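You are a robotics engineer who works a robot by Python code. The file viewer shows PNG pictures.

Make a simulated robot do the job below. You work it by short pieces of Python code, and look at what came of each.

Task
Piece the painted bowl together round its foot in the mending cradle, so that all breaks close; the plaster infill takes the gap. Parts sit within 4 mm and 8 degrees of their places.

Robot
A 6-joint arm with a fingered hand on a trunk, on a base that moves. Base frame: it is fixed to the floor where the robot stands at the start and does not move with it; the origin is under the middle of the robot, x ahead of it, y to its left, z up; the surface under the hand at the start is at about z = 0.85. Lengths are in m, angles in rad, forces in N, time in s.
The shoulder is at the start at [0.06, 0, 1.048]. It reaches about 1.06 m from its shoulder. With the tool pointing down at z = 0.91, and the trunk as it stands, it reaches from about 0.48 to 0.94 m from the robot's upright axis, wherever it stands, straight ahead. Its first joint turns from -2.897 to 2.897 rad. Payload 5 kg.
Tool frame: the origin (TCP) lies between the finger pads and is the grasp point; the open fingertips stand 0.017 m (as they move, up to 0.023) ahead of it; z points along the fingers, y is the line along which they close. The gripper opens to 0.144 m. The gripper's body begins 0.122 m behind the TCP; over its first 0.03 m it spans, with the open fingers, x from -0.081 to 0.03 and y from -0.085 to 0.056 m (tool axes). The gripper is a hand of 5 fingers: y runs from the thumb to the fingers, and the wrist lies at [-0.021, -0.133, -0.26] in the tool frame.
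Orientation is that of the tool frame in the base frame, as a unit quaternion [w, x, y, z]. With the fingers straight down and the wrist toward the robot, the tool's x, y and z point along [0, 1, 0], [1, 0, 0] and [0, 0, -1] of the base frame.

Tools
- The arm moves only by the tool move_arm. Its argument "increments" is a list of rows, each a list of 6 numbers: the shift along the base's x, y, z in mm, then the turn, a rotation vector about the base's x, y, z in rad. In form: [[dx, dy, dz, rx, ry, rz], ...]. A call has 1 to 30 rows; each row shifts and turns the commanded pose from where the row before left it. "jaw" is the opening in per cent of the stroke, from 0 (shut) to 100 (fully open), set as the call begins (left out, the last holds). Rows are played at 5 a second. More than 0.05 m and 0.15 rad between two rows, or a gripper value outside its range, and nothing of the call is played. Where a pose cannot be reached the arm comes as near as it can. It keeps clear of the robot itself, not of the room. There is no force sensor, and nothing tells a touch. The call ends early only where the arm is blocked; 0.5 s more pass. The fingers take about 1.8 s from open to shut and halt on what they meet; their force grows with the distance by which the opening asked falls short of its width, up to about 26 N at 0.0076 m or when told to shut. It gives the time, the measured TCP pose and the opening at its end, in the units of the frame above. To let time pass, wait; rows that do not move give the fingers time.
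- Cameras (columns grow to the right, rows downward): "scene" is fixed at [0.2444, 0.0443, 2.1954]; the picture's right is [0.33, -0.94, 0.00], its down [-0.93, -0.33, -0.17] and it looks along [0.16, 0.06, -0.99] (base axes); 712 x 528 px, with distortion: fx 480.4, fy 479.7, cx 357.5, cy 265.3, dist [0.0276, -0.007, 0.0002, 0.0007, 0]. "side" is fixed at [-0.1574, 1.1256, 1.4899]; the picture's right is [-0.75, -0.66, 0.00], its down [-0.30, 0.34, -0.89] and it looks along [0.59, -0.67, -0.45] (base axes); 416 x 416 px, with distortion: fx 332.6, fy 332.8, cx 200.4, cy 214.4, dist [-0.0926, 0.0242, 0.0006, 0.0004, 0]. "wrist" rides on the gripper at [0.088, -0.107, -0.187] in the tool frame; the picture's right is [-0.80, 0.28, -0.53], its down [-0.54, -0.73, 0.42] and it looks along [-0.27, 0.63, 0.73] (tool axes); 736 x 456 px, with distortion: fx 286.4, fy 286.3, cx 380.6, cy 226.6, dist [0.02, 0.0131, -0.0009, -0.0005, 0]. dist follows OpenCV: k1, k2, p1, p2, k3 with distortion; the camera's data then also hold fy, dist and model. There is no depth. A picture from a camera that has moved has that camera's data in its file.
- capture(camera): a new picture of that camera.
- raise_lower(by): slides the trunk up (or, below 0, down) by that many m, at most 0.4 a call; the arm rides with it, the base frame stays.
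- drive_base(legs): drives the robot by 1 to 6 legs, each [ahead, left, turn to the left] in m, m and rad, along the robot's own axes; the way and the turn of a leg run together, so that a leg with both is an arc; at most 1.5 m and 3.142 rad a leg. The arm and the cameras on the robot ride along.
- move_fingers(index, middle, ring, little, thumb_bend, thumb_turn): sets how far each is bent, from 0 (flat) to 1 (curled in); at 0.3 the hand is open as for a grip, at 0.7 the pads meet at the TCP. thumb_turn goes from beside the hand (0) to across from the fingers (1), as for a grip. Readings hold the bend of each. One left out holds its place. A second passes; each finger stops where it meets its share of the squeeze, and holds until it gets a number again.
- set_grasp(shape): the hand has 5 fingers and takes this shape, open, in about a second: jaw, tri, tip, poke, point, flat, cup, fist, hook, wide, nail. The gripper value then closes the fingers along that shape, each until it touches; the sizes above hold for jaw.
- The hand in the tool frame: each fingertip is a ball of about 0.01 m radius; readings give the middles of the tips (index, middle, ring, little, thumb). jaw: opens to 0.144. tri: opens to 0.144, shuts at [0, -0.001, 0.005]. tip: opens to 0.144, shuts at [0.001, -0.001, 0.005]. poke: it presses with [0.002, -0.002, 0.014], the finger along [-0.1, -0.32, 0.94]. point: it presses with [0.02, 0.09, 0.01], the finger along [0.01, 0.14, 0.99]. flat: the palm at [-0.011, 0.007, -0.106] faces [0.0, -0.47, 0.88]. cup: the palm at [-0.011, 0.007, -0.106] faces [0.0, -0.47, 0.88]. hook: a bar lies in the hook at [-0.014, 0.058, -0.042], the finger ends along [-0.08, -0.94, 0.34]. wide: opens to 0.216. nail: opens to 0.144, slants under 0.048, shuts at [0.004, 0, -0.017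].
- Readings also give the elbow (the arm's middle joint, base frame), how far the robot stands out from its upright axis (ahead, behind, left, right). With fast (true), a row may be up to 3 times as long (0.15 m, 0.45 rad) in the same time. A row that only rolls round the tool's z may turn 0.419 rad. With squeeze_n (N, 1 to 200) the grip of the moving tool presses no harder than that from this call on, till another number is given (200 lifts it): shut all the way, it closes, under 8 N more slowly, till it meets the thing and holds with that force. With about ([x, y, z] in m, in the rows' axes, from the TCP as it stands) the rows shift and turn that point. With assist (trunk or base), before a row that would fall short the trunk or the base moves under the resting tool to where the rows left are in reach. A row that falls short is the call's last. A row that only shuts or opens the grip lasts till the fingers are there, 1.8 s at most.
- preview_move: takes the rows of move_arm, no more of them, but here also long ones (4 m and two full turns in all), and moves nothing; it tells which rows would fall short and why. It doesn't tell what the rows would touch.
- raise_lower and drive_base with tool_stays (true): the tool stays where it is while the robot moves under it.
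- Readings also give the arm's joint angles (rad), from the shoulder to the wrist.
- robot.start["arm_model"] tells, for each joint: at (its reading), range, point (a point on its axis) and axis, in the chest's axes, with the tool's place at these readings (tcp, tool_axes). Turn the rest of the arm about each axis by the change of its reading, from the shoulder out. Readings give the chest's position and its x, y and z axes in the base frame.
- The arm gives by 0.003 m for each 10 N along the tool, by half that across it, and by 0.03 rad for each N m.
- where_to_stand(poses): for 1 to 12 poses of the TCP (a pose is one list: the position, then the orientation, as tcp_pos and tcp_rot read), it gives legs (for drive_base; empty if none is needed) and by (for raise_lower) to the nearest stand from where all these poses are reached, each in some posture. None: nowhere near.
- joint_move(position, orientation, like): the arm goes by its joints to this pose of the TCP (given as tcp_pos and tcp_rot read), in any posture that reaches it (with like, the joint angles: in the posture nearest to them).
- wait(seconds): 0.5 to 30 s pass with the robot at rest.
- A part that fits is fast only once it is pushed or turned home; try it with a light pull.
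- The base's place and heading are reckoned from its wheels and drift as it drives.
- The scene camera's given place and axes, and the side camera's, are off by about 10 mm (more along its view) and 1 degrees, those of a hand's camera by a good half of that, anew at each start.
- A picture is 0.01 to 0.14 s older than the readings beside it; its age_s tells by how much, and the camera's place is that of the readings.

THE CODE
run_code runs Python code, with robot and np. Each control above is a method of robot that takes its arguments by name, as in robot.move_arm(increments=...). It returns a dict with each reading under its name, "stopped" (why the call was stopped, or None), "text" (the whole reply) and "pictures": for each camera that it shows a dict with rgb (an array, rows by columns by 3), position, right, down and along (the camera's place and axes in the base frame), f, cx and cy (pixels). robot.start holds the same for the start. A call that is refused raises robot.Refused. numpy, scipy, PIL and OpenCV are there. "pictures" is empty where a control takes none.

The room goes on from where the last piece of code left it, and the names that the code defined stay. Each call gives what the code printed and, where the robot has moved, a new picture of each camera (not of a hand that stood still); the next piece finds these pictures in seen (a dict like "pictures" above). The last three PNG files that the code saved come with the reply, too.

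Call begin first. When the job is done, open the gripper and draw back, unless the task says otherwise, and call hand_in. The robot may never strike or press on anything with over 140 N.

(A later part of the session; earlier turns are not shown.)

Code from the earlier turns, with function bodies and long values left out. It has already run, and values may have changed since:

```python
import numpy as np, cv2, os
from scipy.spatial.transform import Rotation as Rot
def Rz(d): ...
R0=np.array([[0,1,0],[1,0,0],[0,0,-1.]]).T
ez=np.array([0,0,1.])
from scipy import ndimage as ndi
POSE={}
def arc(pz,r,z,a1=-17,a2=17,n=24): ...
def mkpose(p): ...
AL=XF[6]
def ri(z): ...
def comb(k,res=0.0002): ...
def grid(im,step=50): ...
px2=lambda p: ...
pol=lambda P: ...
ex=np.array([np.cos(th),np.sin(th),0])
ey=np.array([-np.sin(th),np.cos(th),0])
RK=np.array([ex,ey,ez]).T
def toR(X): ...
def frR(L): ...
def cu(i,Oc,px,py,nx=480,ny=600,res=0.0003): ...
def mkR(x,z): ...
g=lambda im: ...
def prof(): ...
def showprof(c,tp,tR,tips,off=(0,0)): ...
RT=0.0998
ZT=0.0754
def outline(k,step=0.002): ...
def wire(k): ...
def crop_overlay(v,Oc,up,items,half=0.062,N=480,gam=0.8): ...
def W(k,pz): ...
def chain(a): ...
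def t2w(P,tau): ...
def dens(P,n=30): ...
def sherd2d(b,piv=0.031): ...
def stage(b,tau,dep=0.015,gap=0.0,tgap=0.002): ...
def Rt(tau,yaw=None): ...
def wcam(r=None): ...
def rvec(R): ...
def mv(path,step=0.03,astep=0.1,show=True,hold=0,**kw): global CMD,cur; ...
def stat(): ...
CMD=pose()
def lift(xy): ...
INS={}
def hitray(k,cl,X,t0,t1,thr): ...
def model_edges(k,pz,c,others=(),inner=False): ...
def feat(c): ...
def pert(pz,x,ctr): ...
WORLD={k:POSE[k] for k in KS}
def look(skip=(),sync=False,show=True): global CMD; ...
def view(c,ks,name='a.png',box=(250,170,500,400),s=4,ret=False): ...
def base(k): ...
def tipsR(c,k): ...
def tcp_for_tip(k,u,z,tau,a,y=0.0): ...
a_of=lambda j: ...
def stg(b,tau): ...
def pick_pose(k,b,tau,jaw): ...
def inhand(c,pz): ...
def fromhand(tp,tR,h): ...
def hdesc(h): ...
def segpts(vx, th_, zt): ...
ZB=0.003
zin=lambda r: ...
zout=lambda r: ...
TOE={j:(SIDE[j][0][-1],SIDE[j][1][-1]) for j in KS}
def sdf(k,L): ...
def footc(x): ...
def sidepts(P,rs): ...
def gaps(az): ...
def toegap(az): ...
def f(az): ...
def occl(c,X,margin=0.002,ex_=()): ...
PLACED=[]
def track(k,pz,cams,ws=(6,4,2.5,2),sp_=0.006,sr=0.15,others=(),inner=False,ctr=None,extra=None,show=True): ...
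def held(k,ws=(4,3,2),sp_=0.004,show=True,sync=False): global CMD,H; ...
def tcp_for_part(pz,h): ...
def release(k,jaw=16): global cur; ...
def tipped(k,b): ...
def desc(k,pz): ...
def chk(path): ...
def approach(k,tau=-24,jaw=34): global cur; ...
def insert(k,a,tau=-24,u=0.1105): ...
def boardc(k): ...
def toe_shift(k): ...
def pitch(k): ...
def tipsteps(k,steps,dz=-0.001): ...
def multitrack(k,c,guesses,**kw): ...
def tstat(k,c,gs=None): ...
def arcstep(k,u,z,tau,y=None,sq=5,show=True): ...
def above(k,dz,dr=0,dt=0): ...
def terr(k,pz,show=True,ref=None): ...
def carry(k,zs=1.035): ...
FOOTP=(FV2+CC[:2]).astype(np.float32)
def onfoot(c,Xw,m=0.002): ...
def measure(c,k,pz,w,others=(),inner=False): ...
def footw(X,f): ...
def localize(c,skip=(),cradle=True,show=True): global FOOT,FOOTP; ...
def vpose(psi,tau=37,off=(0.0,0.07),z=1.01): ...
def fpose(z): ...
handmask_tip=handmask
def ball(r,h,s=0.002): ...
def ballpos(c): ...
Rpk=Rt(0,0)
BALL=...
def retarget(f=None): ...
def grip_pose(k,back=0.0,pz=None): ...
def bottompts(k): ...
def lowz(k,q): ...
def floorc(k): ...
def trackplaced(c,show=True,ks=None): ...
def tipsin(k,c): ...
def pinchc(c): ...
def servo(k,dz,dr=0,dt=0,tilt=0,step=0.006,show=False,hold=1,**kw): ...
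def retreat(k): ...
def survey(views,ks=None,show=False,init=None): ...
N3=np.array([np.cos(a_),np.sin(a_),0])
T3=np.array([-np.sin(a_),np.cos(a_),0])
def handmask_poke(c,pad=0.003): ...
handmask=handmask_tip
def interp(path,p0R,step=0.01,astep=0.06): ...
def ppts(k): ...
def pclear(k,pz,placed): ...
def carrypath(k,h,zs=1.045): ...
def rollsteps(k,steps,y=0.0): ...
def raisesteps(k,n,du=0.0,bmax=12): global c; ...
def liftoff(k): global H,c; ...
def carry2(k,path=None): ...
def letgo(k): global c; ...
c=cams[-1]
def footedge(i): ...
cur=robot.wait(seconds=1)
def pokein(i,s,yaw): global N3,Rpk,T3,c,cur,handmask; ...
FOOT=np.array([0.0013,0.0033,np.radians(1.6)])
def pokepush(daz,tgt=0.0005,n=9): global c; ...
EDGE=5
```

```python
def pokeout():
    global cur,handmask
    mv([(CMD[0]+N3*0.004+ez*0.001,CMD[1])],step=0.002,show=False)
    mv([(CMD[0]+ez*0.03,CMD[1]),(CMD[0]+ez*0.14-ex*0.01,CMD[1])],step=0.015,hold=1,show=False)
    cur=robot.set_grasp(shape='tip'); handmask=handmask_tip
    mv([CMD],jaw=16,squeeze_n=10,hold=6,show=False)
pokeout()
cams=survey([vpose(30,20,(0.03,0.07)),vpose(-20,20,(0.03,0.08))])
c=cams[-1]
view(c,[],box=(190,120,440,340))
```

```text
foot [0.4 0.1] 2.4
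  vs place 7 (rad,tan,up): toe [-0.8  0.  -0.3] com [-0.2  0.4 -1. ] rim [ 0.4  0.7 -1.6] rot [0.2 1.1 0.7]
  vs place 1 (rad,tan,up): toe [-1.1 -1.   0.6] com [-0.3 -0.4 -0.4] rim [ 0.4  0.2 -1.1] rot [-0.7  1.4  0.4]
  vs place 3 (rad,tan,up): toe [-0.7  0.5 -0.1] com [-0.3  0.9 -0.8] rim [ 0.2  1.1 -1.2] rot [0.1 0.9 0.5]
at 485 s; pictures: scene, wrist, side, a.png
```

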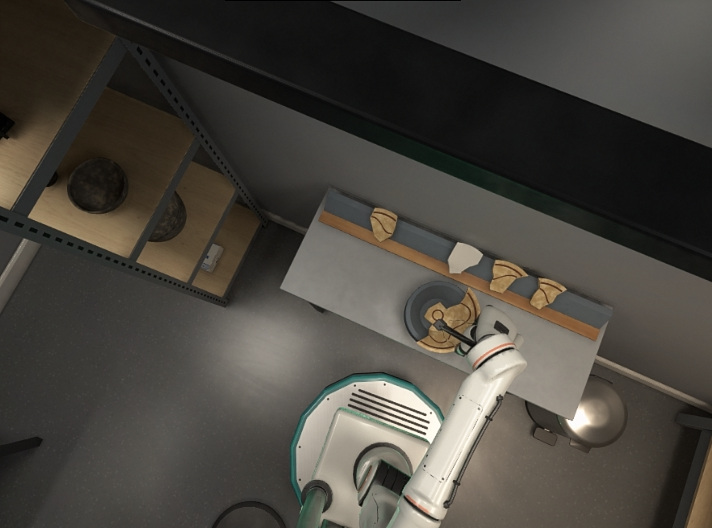

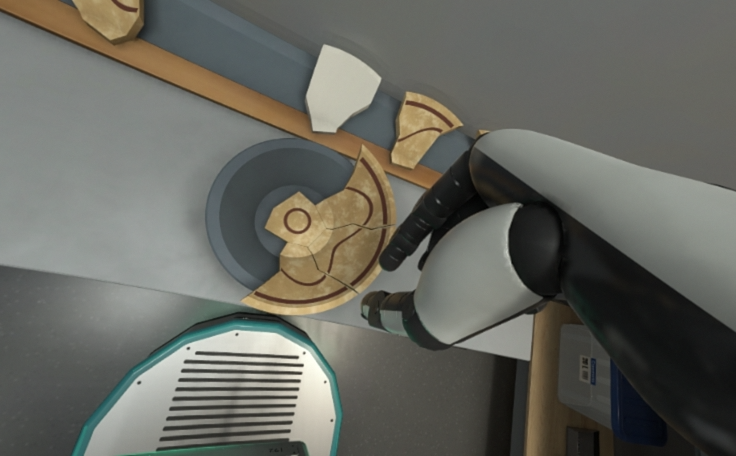

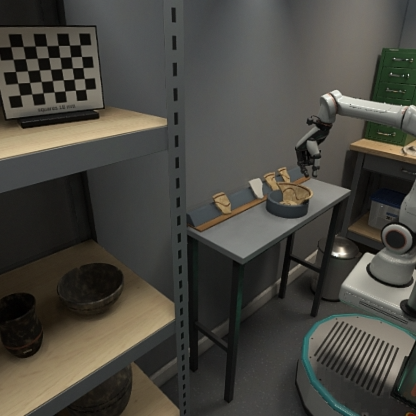

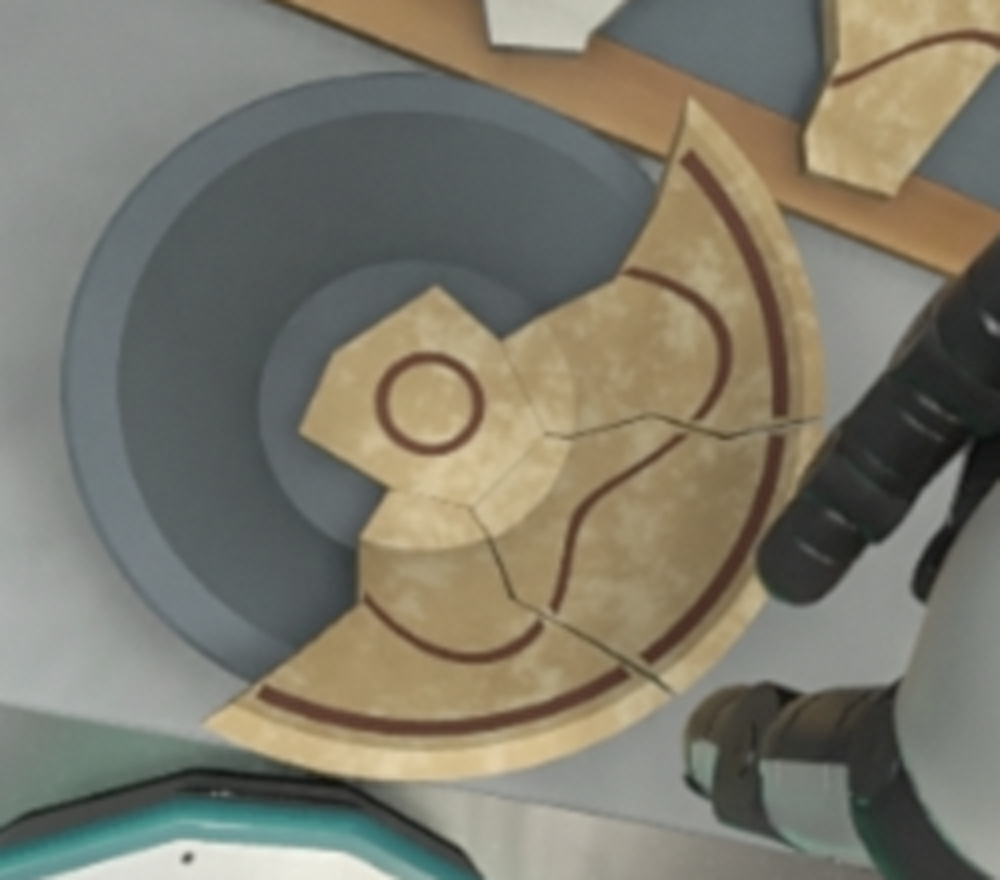

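```python
k=2
pth=[(np.array([0.42,-0.08,1.05]),Rt(20)),(base(k)+RK@[-0.02,0,0.19],Rt(10)),(base(k)+RK@[0,0,0.17],Rt(-5)),tcp_for_tip(k,0.085,0.15,-24,0.034),tcp_for_tip(k,0.1105,0.0605,-24,0.034)]
if chk(pth):
    mv(pth[:3],show=False,squeeze_n=10)
    c,a=approach(k)
    desc(k,POSE[k])
    c=insert(k,a)
    view(c,[(k,WORLD[k])])
```

```text
loc n 189 med 0.16 corr [-0.  -0.4 -1.4] | tcp-cmd [ 0.9  1.3 -0.4] [-0.38  0.36  0.01] foot [0.4 0.1] 2.4
[[106.9, 1.2, 105.3], [43.3, 1.2, 78.3]] 0.0339
  loc n 175 med 0.16 corr [ 0.5 -0.5 -0.9] | tcp-cmd [ 0.1 -1.2  0.2] [-0.23 -0.03  0.  ] foot [0.4 0.1] 2.4
[[112.7, -1.3, 92.1], [49.3, -1.2, 64.7]]
  part yaw,pitch,roll [0.3 0.7 0.2] toe [31.2 -0.3  2.9] rim [100.7   0.2  74.5]
  loc n 63 med 0.08 corr [ 0.2 -0.2  0.7] | tcp-cmd [-0.4  0.3  0.6] [ 0.3  -0.31  0.04] foot [0.4 0.1] 2.4
[[110.5, -0.4, 61.5], [46.8, 0.4, 33.5]]
  track 2 n 150 med px 0.21 moved [-1.8  0.8  1.1] [-1.3 -0.9 -2.9] sd [0.62 0.26 0.38] [0.65 0.58 1.12]
  part yaw,pitch,roll [-2.6 -0.3 -1. ] toe [30.   1.4  3.3] rim [98.3  0.  76.1]
at 494 s; pictures: scene, wrist, side, a.png
```

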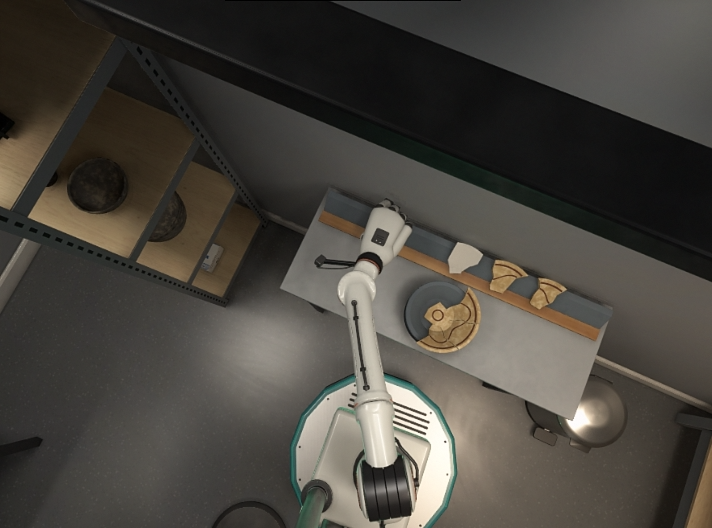

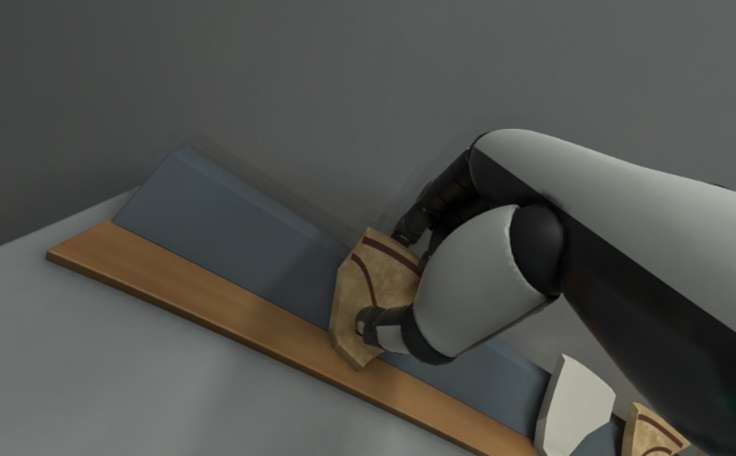

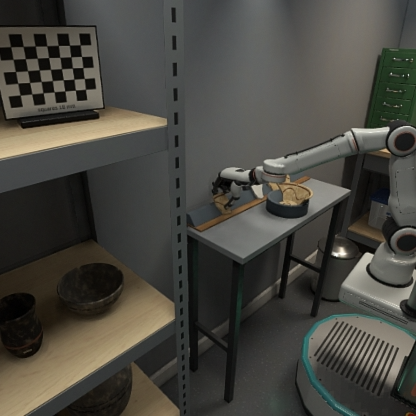

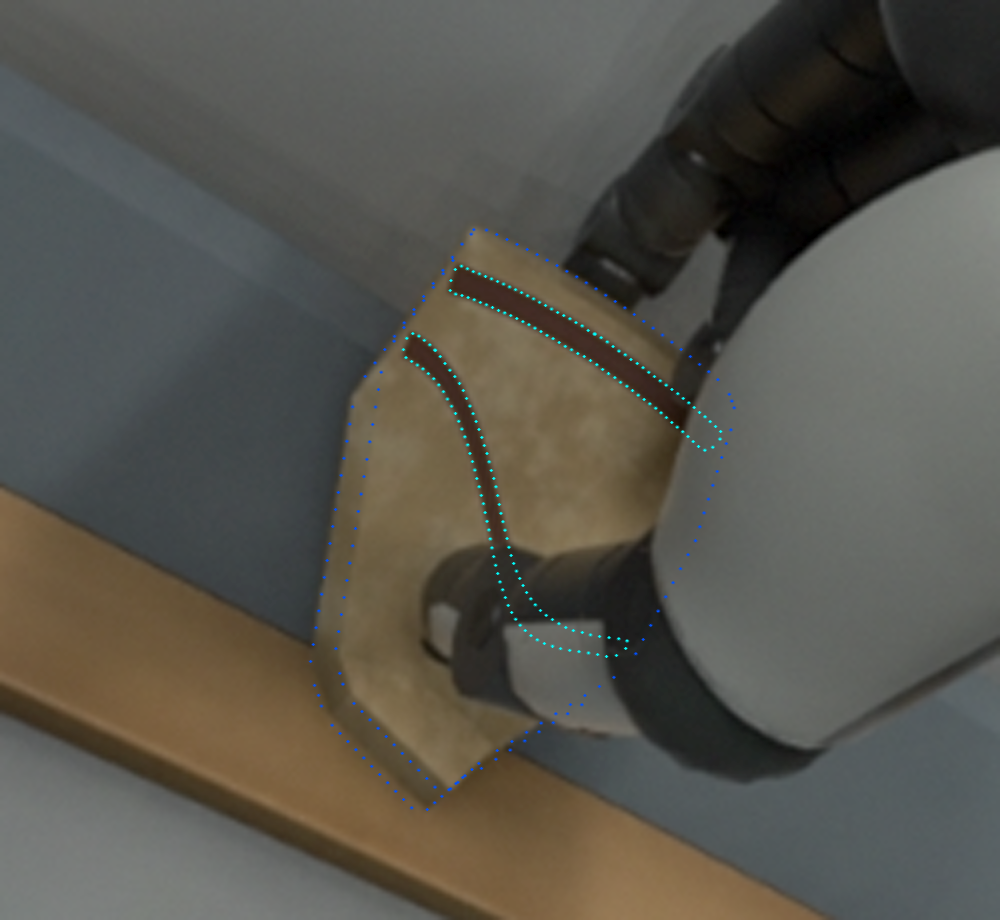

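```python
def toeu(k,pz): return ((np.r_[(TOE[k][0]+TOE[k][1])/2,ZB]@pz[1].T+pz[0]-base(k))@RK)[0]
def slidepick(k,steps,t0,s=0.0):
    global c
    for tau,ru in steps:
        bs=np.arange(0,16); b=np.interp(-(ru-s),[-sherd2d(b_)[2,0] for b_ in bs],bs); b=int(max(0,round(b-1.0)))
        st=stg(b,tau); tip=st['I'][0]+[ru-st['S'][2,0]+0.001,0.0015]; j=(st['a']+0.0005-0.0095)/0.00072
        y=((WORLD[k][0]+WORLD[k][1]@[0.095,0,0.063]-base(k))@RK)[1]-Y0
        mv([tcp_for_tip(k,tip[0],tip[1],tau,a_of(j)-0.001,y)],step=0.003,astep=0.035,show=False,hold=2,jaw=j)
        c=look(skip=(k,),show=False); rim=np.array([RT,0,ZT]); du=ru-0.0015-((WORLD[k][0]+WORLD[k][1]@rim-base(k))@RK)[0]
        WORLD[k]=multitrack(k,c,[pert(WORLD[k],np.r_[(du+d_)*ex,-ey*np.radians(db)],rim) for db in (-2,0,3) for d_ in (0,0.003)],ws=(6,4,3,2),extra=boardc(k),sp_=0.01)
        s=min(0,toeu(k,WORLD[k])-t0); print(tau,'b',b,'jaw %.0f'%j,tipsR(c,k).tolist(),cur['gripper_width'],'slide %.1f'%(s*1000),end=' '); desc(k,WORLD[k])
        if s<-0.016: break
    tipsin(k,c); return s
t0=toeu(k,WORLD[k]); Y0=((WORLD[k][0]+WORLD[k][1]@[0.095,0,0.063]-base(k))@RK)[1]
SP=[(-21,0.0985),(-17,0.0965),(-13,0.094),(-9,0.0918),(-5,0.0895)]
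s_=slidepick(k,SP,t0)
view(c,[(k,WORLD[k])])
```

```text
best inliers 127
-21 b 0 jaw 31 [[109.6, -0.5, 60.4], [47.6, -0.7, 38.0]] 0.0428 slide 0.0   part yaw,pitch,roll [-1.1 -0.6 -0.4] toe [30.1  1.   3.2] rim [98.   0.7 76.3]
  best inliers 133
-17 b 2 jaw 23 [[102.9, -0.5, 60.4], [57.3, -0.7, 49.2]] 0.0321 slide -1.1   part yaw,pitch,roll [ 0.9 -2.1  0.2] toe [28.9 -0.2  3.3] rim [94.9  1.  78.2]
  best inliers 150
-13 b 3 jaw 19 [[98.4, 1.6, 62.1], [57.4, 1.0, 54.0]] 0.0263 slide -0.5   part yaw,pitch,roll [ 0.9 -4.3 -1. ] toe [29.6  0.5  3.5] rim [92.5  3.2 80.9]
  best inliers 162
-9 b 5 jaw 15 [[97.6, 1.0, 62.3], [61.9, 0.7, 60.0]] 0.0181 slide 0.0   part yaw,pitch,roll [ 1.4 -6.8 -2.2] toe [34.  -0.9  3.6] rim [93.6  3.9 83.5]
  best inliers 164
-5 b 7 jaw 12 [[95.6, 4.6, 65.0], [61.3, 2.2, 64.9]] 0.0174 slide 0.0   part yaw,pitch,roll [ 3.  -8.  -2.5] toe [33.6 -0.5  3.5] rim [91.3  6.1 84.6]
  tips in part [[101.3, -0.8, 55.4], [67.2, -1.7, 60.0]] sdf [12.3 11.3] mid depth 3.59
at 500 s; pictures: scene, wrist, side, a.png
```

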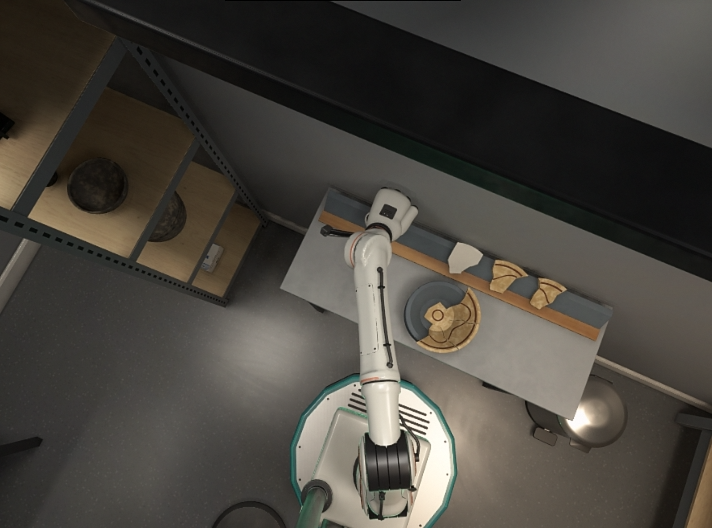

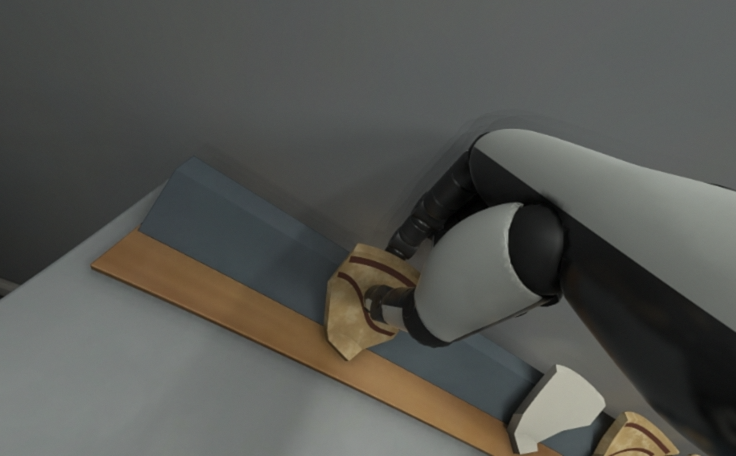

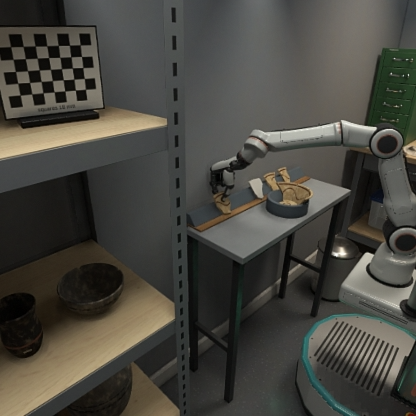

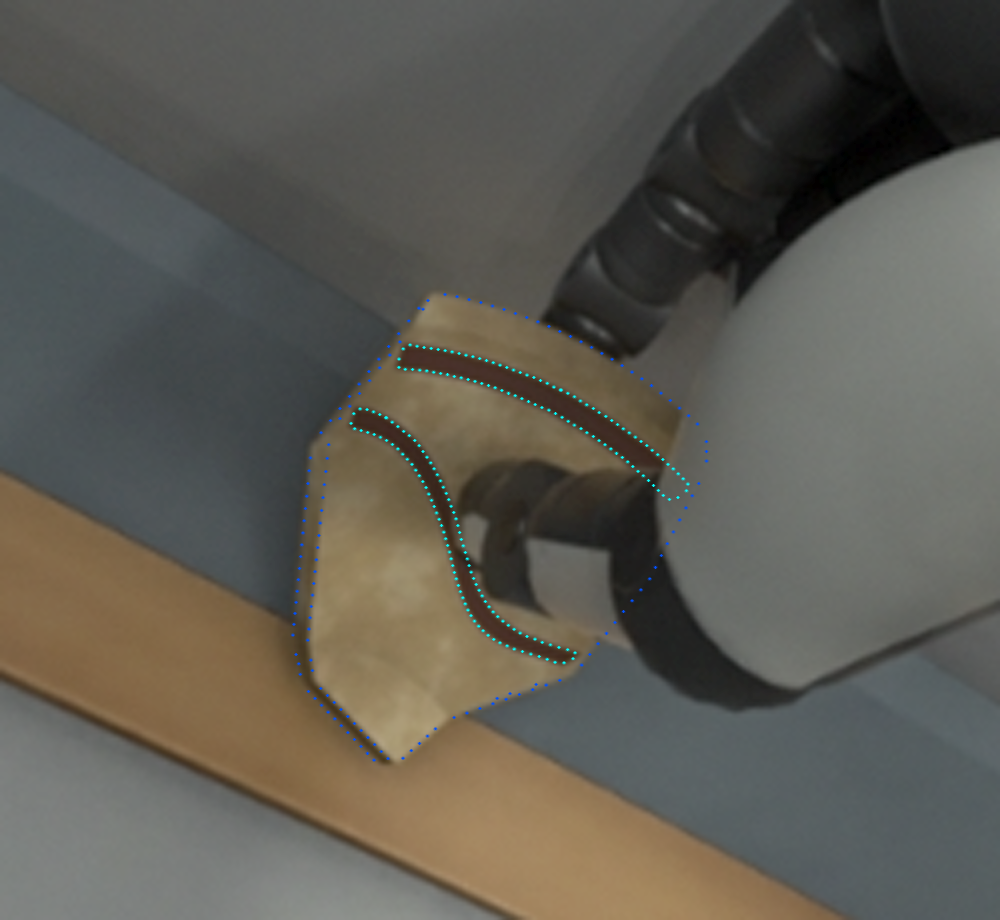

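```python
mv([(CMD[0]-ex*0.0015+ez*0.002,CMD[1])],step=0.002,jaw=0,squeeze_n=3,hold=8,show=False)
c=look(skip=(k,),show=False); tstat(k,c)
def pitchof(k): return -Rot.from_matrix(RK.T@WORLD[k][1]).as_euler('ZYX',degrees=True)[1]
def standup(k,taus,db=4.5):
    global c
    for tau in taus:
        t=tipsR(c,k)[0]/1000; pv=np.array([min(toeu(k,WORLD[k]),0.030),0.003]); v=t[[0,2]]-pv; a_=np.radians(db)
        v=np.array([v[0]*np.cos(a_)-v[1]*np.sin(a_),v[0]*np.sin(a_)+v[1]*np.cos(a_)])+pv
        c=arcstep(k,v[0],v[1],tau)
view(c,[(k,WORLD[k])])
```

```text
best inliers 160
  part yaw,pitch,roll [  2.9 -12.   -4.3] toe [33.8 -1.3  3.2] rim [85.7  7.3 88. ]
  tips [[88.7, 4.5, 66.3], [60.2, 2.7, 65.8]] in part [[98.1, -1.3, 53.4], [70.0, -2.0, 58.8]] sdf [11.   8.4] w 0.0055 tool y [ 0.0126 -0.0159]
at 502 s; pictures: scene, wrist, side, a.png
```

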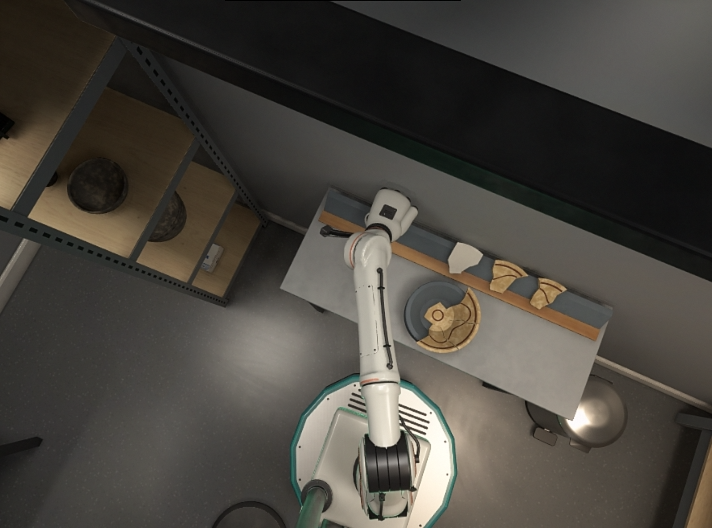

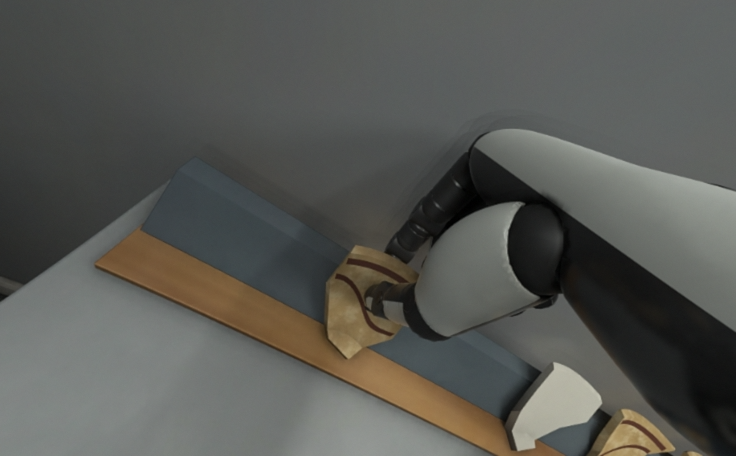

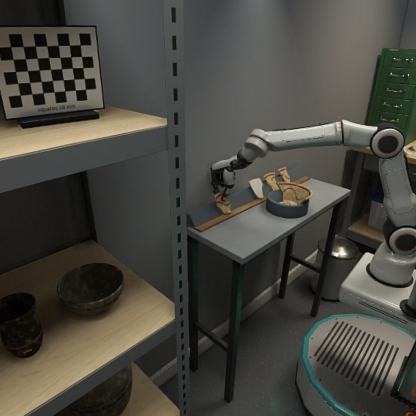

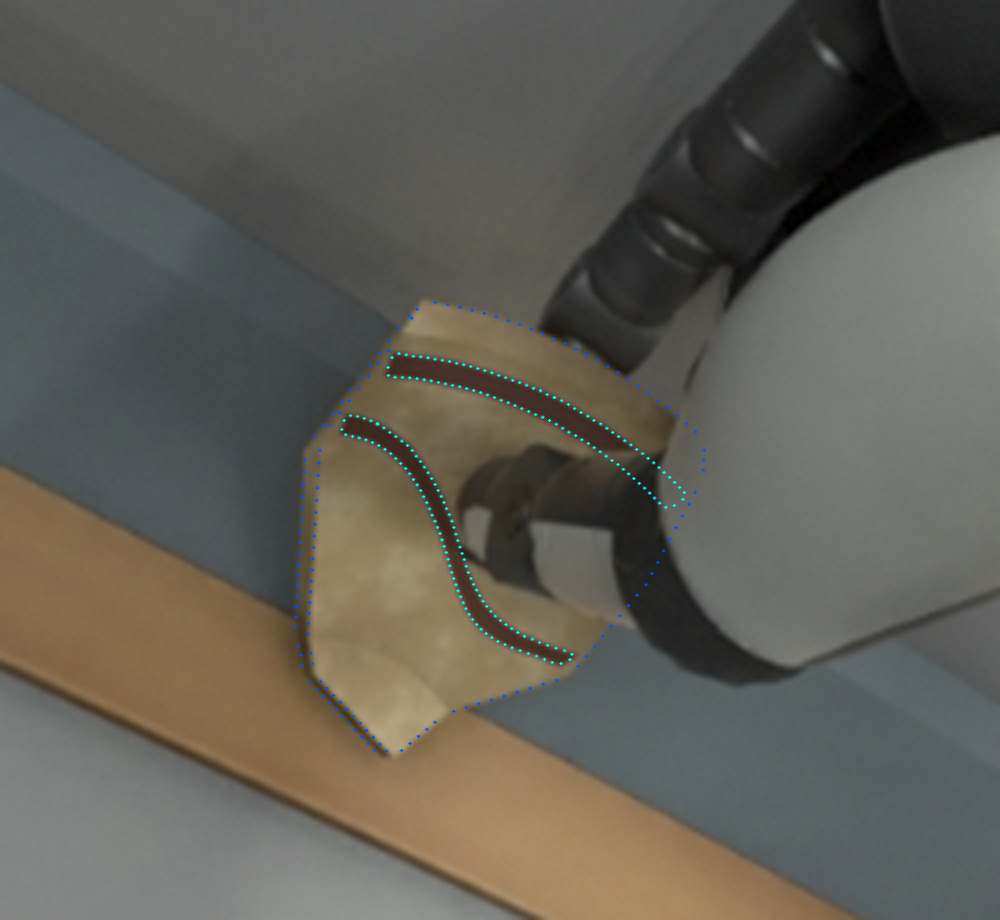

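```python
def regrip_up(k,d):
    global c
    up=WORLD[k][1]@np.array([np.cos(AL),0,np.sin(AL)])
    mv([CMD],jaw=9,hold=4,show=False)
    mv([(CMD[0]+up*d,CMD[1])],step=0.002,hold=1,show=False); c=look(skip=(k,),show=False); tstat(k,c,gs=[pert(WORLD[k],np.r_[du*ex,-ey*np.radians(db)],np.array([RT,0,ZT])) for db in (-4,-2,0) for du in (0,0.003)])
    mv([CMD],jaw=0,squeeze_n=3,hold=7,show=False); c=look(skip=(k,),show=False); tstat(k,c)
regrip_up(k,0.0045)
view(c,[(k,WORLD[k])])
```

```text
best inliers 175
  part yaw,pitch,roll [  2.9 -10.4  -4.2] toe [34.4 -1.5  3.7] rim [88.5  7.  87.1]
  tips [[93.0, 4.4, 71.3], [58.0, 3.4, 69.5]] in part [[101.2, -1.7, 58.9], [66.5, -1.2, 63.5]] sdf [10.1 14. ] w 0.0117 tool y [ 0.0156 -0.0194]
  best inliers 180
  part yaw,pitch,roll [  3.  -13.7  -4.9] toe [35.2 -0.7  3. ] rim [84.4  8.7 89.3]
  tips [[88.5, 3.9, 70.4], [61.3, 3.5, 69.2]] in part [[99.0, -3.3, 55.7], [72.3, -2.7, 61.1]] sdf [10.3  7.9] w 0.0041 tool y [ 0.0114 -0.0158]
at 507 s; pictures: scene, wrist, side, a.png
```

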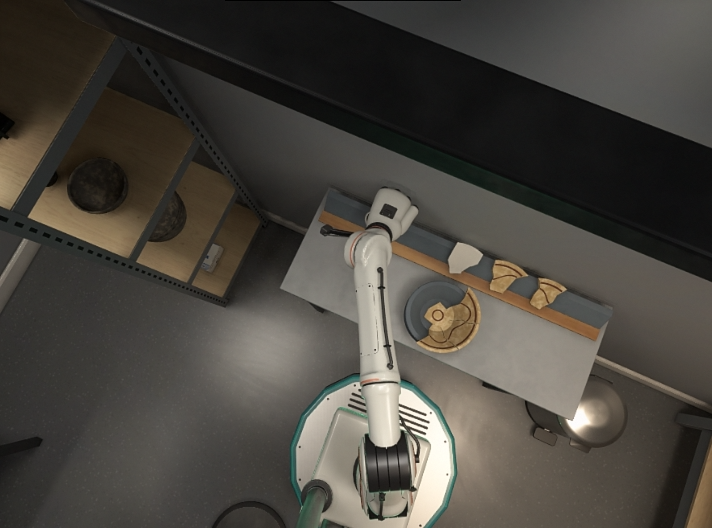

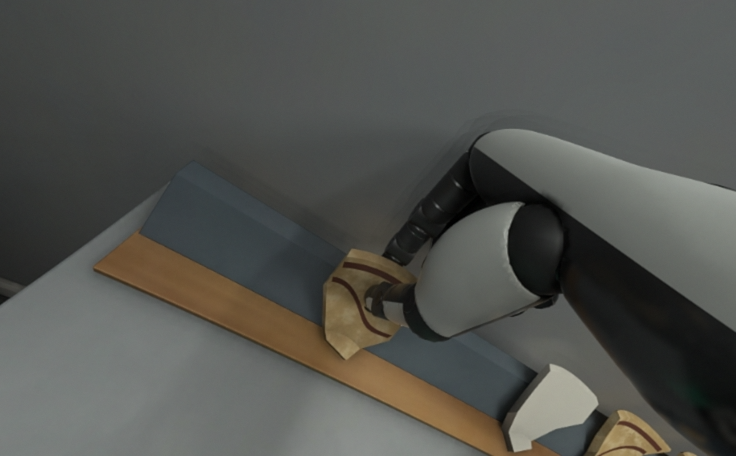

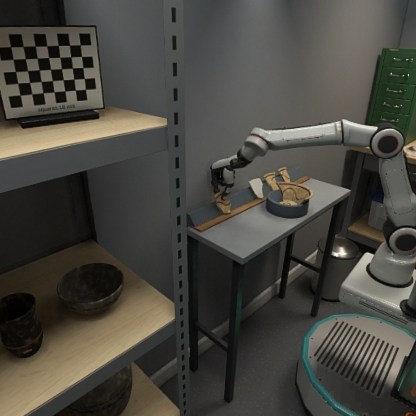

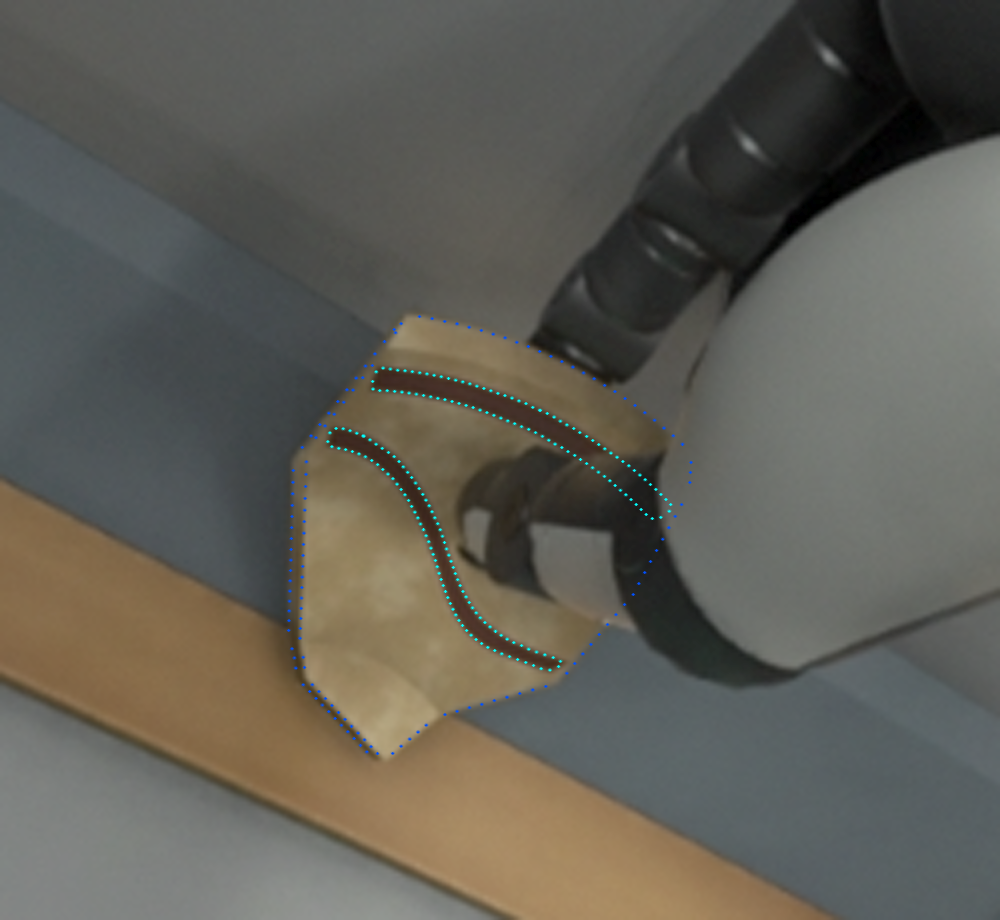

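```python
standup(k,(-4,-1,2,4.5),db=4.2)
view(c,[(k,WORLD[k])])
```

```text
best inliers 185
  part yaw,pitch,roll [  4.3 -17.8  -4.4] toe [37.2 -0.1  3.5] rim [79.9  9.2 93.2]
  tips [[85.1, 5.8, 73.3], [58.5, 4.3, 74.6]] in part [[98.4, -2.2, 54.7], [73.4, -2.3, 64.1]] sdf [10.5  8.9] w 0.0041 tool y [ 0.0117 -0.0148]
  best inliers 190
  part yaw,pitch,roll [  5.4 -21.7  -5.5] toe [37.3  1.1  3.5] rim [73.7 12.  95.8]
  tips [[79.9, 8.4, 75.4], [53.9, 5.9, 77.2]] in part [[97.7, -2.2, 54.0], [74.1, -3.3, 65.2]] sdf [10.3  9. ] w 0.004 tool y [ 0.0117 -0.0142]
  best inliers 173
  part yaw,pitch,roll [  5.4 -25.3  -5.1] toe [37.8  2.8  4.1] rim [68.4 12.5 98.6]
  tips [[73.1, 9.5, 78.5], [49.2, 7.0, 81.8]] in part [[95.2, -1.7, 55.2], [74.9, -3.1, 68.3]] sdf [ 7.6 10.3] w 0.004 tool y [ 0.0098 -0.0142]
  best inliers 165
  part yaw,pitch,roll [  5.5 -22.4  -5.2] toe [31.4  1.8  4.3] rim [66.6 12.3 97.1]
  tips [[68.7, 10.1, 80.5], [45.0, 7.7, 84.9]] in part [[95.2, -0.9, 59.2], [74.8, -2.3, 72.3]] sdf [ 5.2 12.7] w 0.004 tool y [ 0.0098 -0.0142]
at 512 s; pictures: scene, wrist, side, a.png
```

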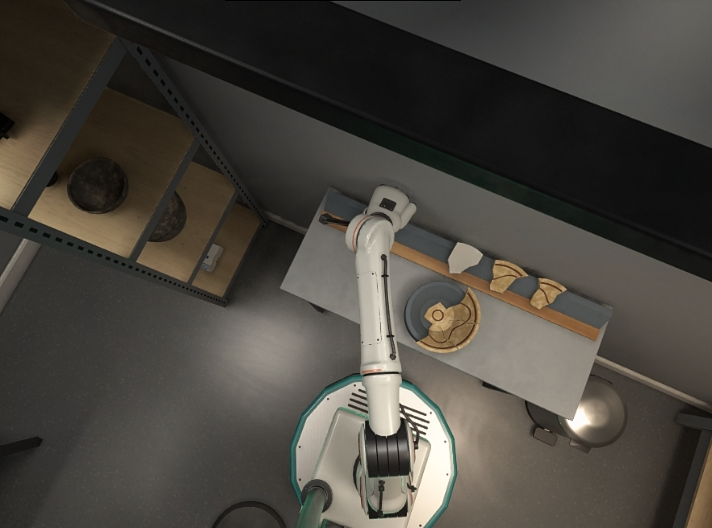

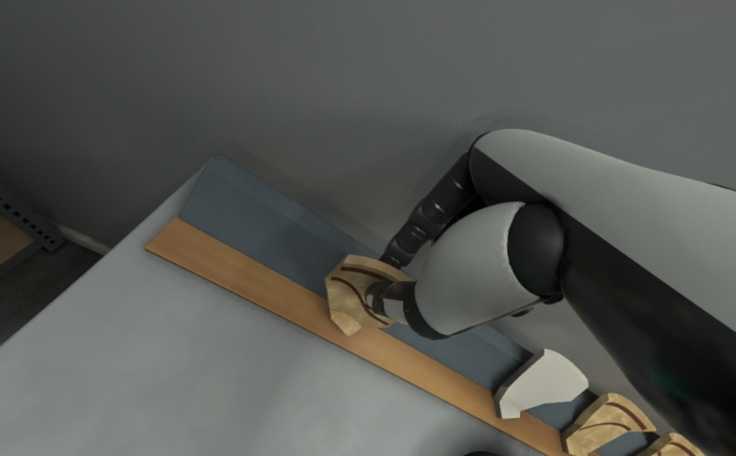

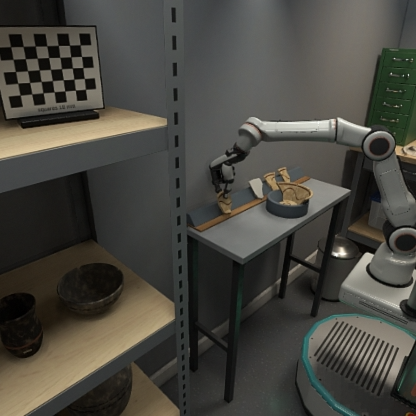

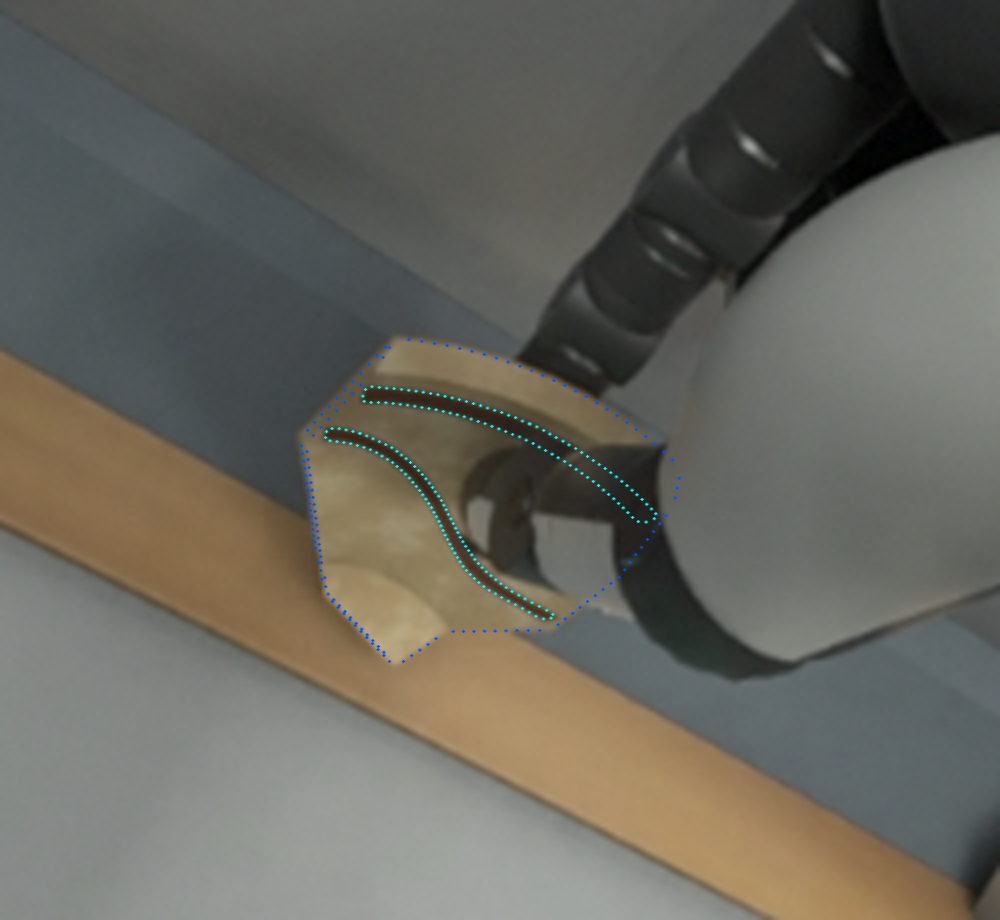

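```python
liftoff(k)
view(c,[(k,WORLD[k])],name='b.png')
c=carry2(k)
print(cur['joint angles'])
view(c,[(k,WORLD[k])],box=(220,170,500,440))
```

```text
in hand: TCP in part [89.3 -3.9 64.6] rot vs nominal (tool axes) [ 8.9 -4.9 -2.9]
  in hand: TCP in part [89.3 -3.9 64.5] rot vs nominal (tool axes) [ 8.8 -4.8 -2.9]
  in hand: TCP in part [88.8 -4.1 65.5] rot vs nominal (tool axes) [ 9.3 -4.8 -4.1]
  track 2 n 169 med px 0.13 moved [ 0.1 -0.  -0.1] [-0.1 -0.2 -0.1] sd [0.14 0.17 0.38] [0.26 0.22 0.17]
  in hand: TCP in part [88.8 -4.1 65.5] rot vs nominal (tool axes) [ 9.1 -4.9 -4. ]
  part yaw,pitch,roll [  6.4 -22.9  -4.7] toe [26.8  6.2 27.1] rim [ 61.   16.4 120.3]
  tips in part [[95.9, -1.3, 54.8], [75.1, -1.4, 68.2]] sdf [ 8.3 10. ] mid depth 2.28
clear 20.0
  in hand: TCP in part [88.8 -4.3 64. ] rot vs nominal (tool axes) [ 6.5 -4.5 -1.9]
  loc n 211 med 0.06 corr [ 1.1 -0.6 -0.3] | tcp-cmd [-1.2 -1.3 -0.5] [ 0.07 -0.19  0.11] foot [0.4 0.1] 2.3
  track 2 n 144 med px 0.11 moved [ 0.4 -0.3 -0.6] [-0.2 -1.1  0.6] sd [0.08 0.14 0.45] [0.24 0.24 0.17]
  in hand: TCP in part [88.8 -4.3 64.2] rot vs nominal (tool axes) [ 5.3 -4.8 -2.4]
  vs place 2 (rad,tan,up): toe [ 3.9 -0.8 52.1] com [ 1.8 -1.1 54.5] rim [-0.6 -1.3 56.6] rot [-0.8 -3.9 -1.3]
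[0.079, 0.274, 0.0, 1.274, -0.518, 1.716, -0.326]
at 525 s; pictures: scene, wrist, side, b.png, a.png
```

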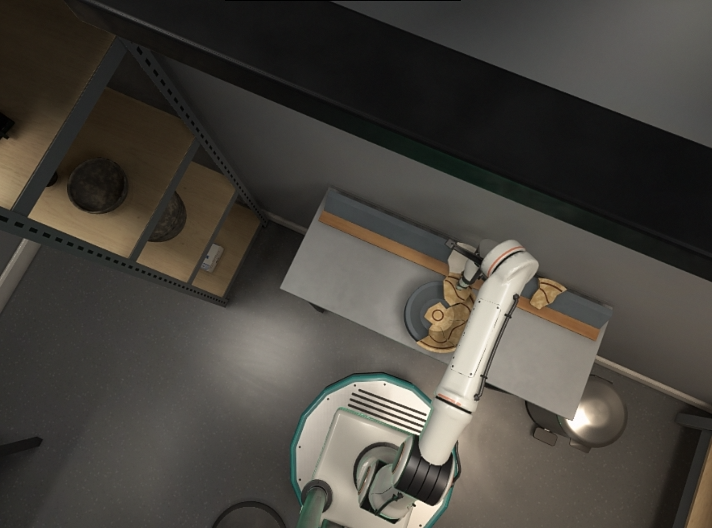

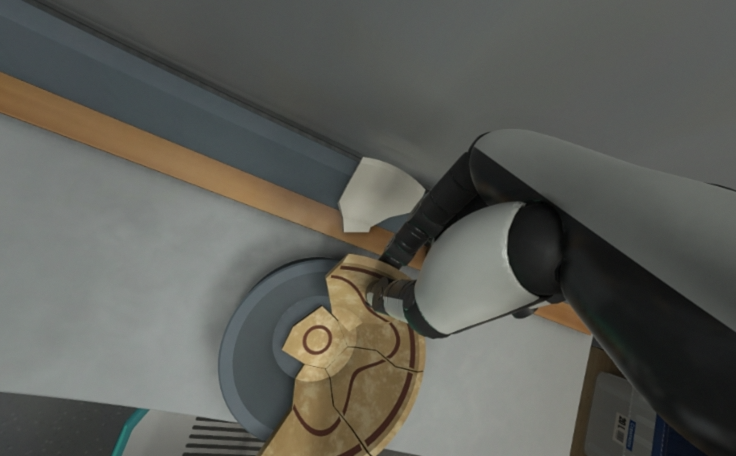

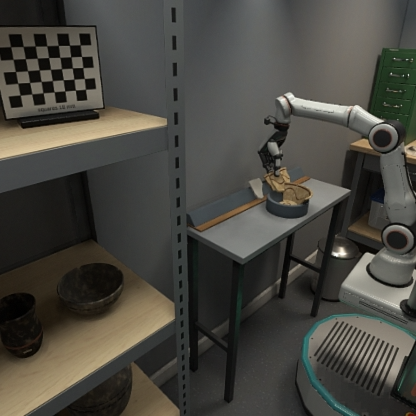

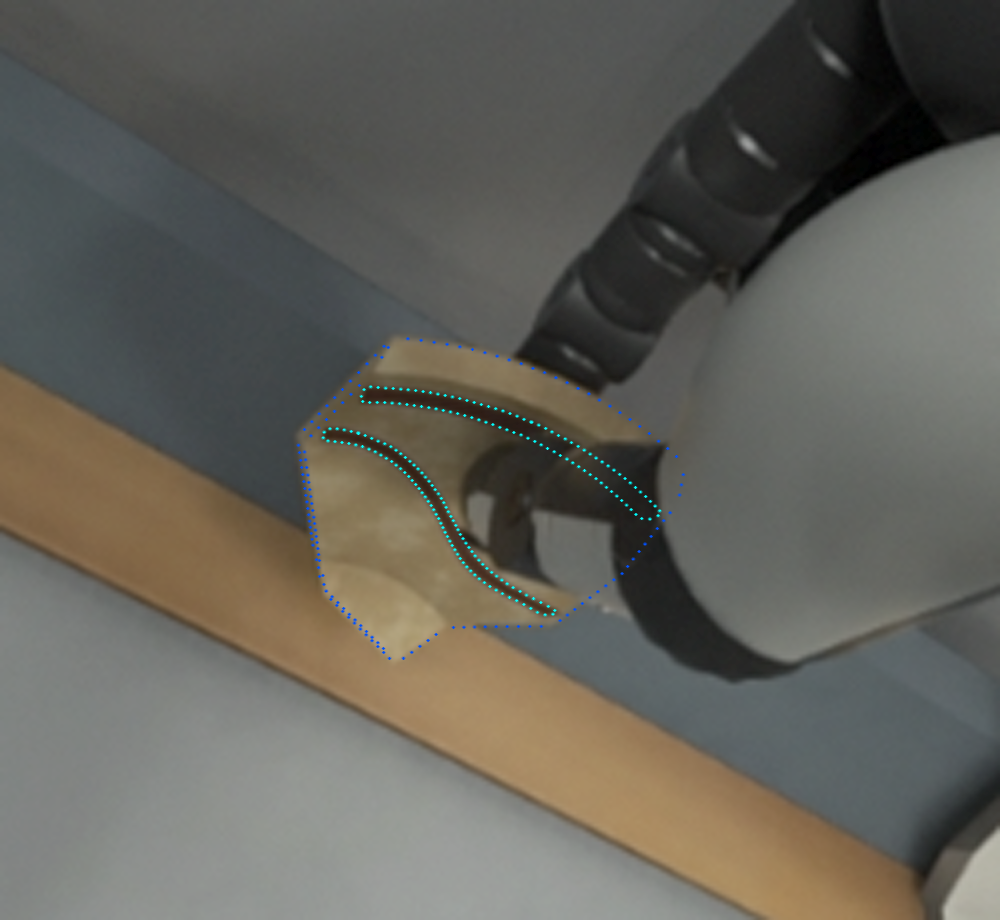

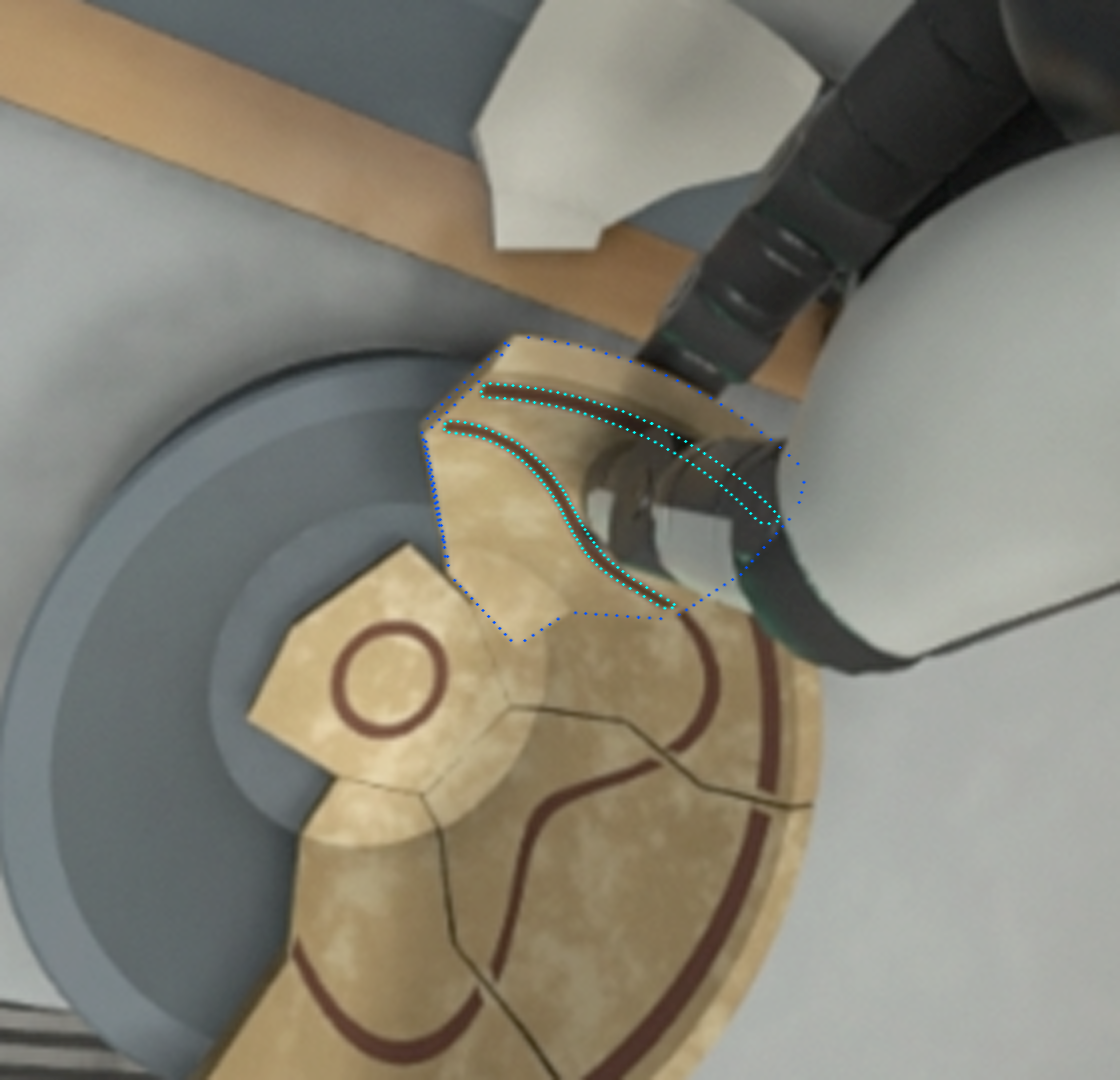

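```python
def sd2(j,L): return ndi.map_coordinates(INS[j],[(0.13-L[:,0])/0.0002,(0.08-L[:,1])/0.0002],order=1,mode='constant',cval=0.02)
def sideclear(k,pz,js=None):
    o=outline(k); r=np.hypot(*o.T); X=np.c_[o,(zin(r)+zout(r))/2]@pz[1].T+pz[0]; out={}
    for j in (js or PLACED):
        d=sd2(j,(X-WORLD[j][0])@WORLD[j][1])
        if d.min()<0.008: out[j]=[round(float(d[(r>a)&(r<=b)].min())*1000,1) for a,b in ((0,0.05),(0.05,0.075),(0.075,0.11))]
    out['f']=round(-max(cv2.pointPolygonTest((FOOTP*1000).astype(np.float32),(float(x[0]*1000),float(x[1]*1000)),True) for x in X[r<0.04]),1)
    return out
for dr,dt in [(0,0),(0,0.0005),(0,0.001),(0.001,0.001),(0.001,0.002),(0.002,0.001),(0.002,0.002)]: print(dr,dt,sideclear(k,above(k,0,dr,dt)))
c=servo(k,0.030,0.001,0.0025)
c=servo(k,0.016,0.001,0.0025)
c=servo(k,0.009,0.001,0.0022,step=0.004)
view(c,[(k,WORLD[k])],box=(280,220,460,400),s=6)
```

```text
0 0 {3: [-0.3, -0.9, -0.7], 'f': 0.5}
0 0.0005 {3: [0.2, -0.4, -0.2], 'f': 0.3}
0 0.001 {3: [0.5, 0.3, 0.4], 'f': 0.1}
0.001 0.001 {3: [1.3, 0.2, 0.2], 'f': 1.0}
0.001 0.002 {3: [1.9, 1.2, 1.2], 'f': 0.7}
0.002 0.001 {3: [1.9, 0.3, -0.2], 'f': 2.0}
0.002 0.002 {3: [2.7, 1.3, 0.9], 'f': 1.7}
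  vs place 2 (rad,tan,up): toe [ 0.3  2.3 30.6] com [ 0.2  2.4 30.7] rim [ 0.1  2.5 30.8] rot [-0.1 -0.2  0.1]
     low 30.6 foot [0.4 0.1] 2.4   in hand: TCP in part [88.8 -4.3 64.2] rot vs nominal (tool axes) [ 5.2 -4.9 -2.4]
  vs place 2 (rad,tan,up): toe [ 1.9  2.2 16. ] com [ 1.8  2.3 16.2] rim [ 1.7  2.5 16.3] rot [-0.1 -0.2  0.1]
     low 16.0 foot [0.3 0.1] 2.4   in hand: TCP in part [88.8 -4.3 64.2] rot vs nominal (tool axes) [ 5.1 -4.9 -2.4]
  vs place 2 (rad,tan,up): toe [-0.1  1.5  9.3] com [0.1 1.6 9. ] rim [0.3 1.7 8.8] rot [0.  0.4 0.2]
     low 9.2 foot [0.4 0.1] 2.4   in hand: TCP in part [88.8 -4.3 64.2] rot vs nominal (tool axes) [ 5.1 -5.  -2.4]
at 528 s; pictures: scene, wrist, side, a.png
```

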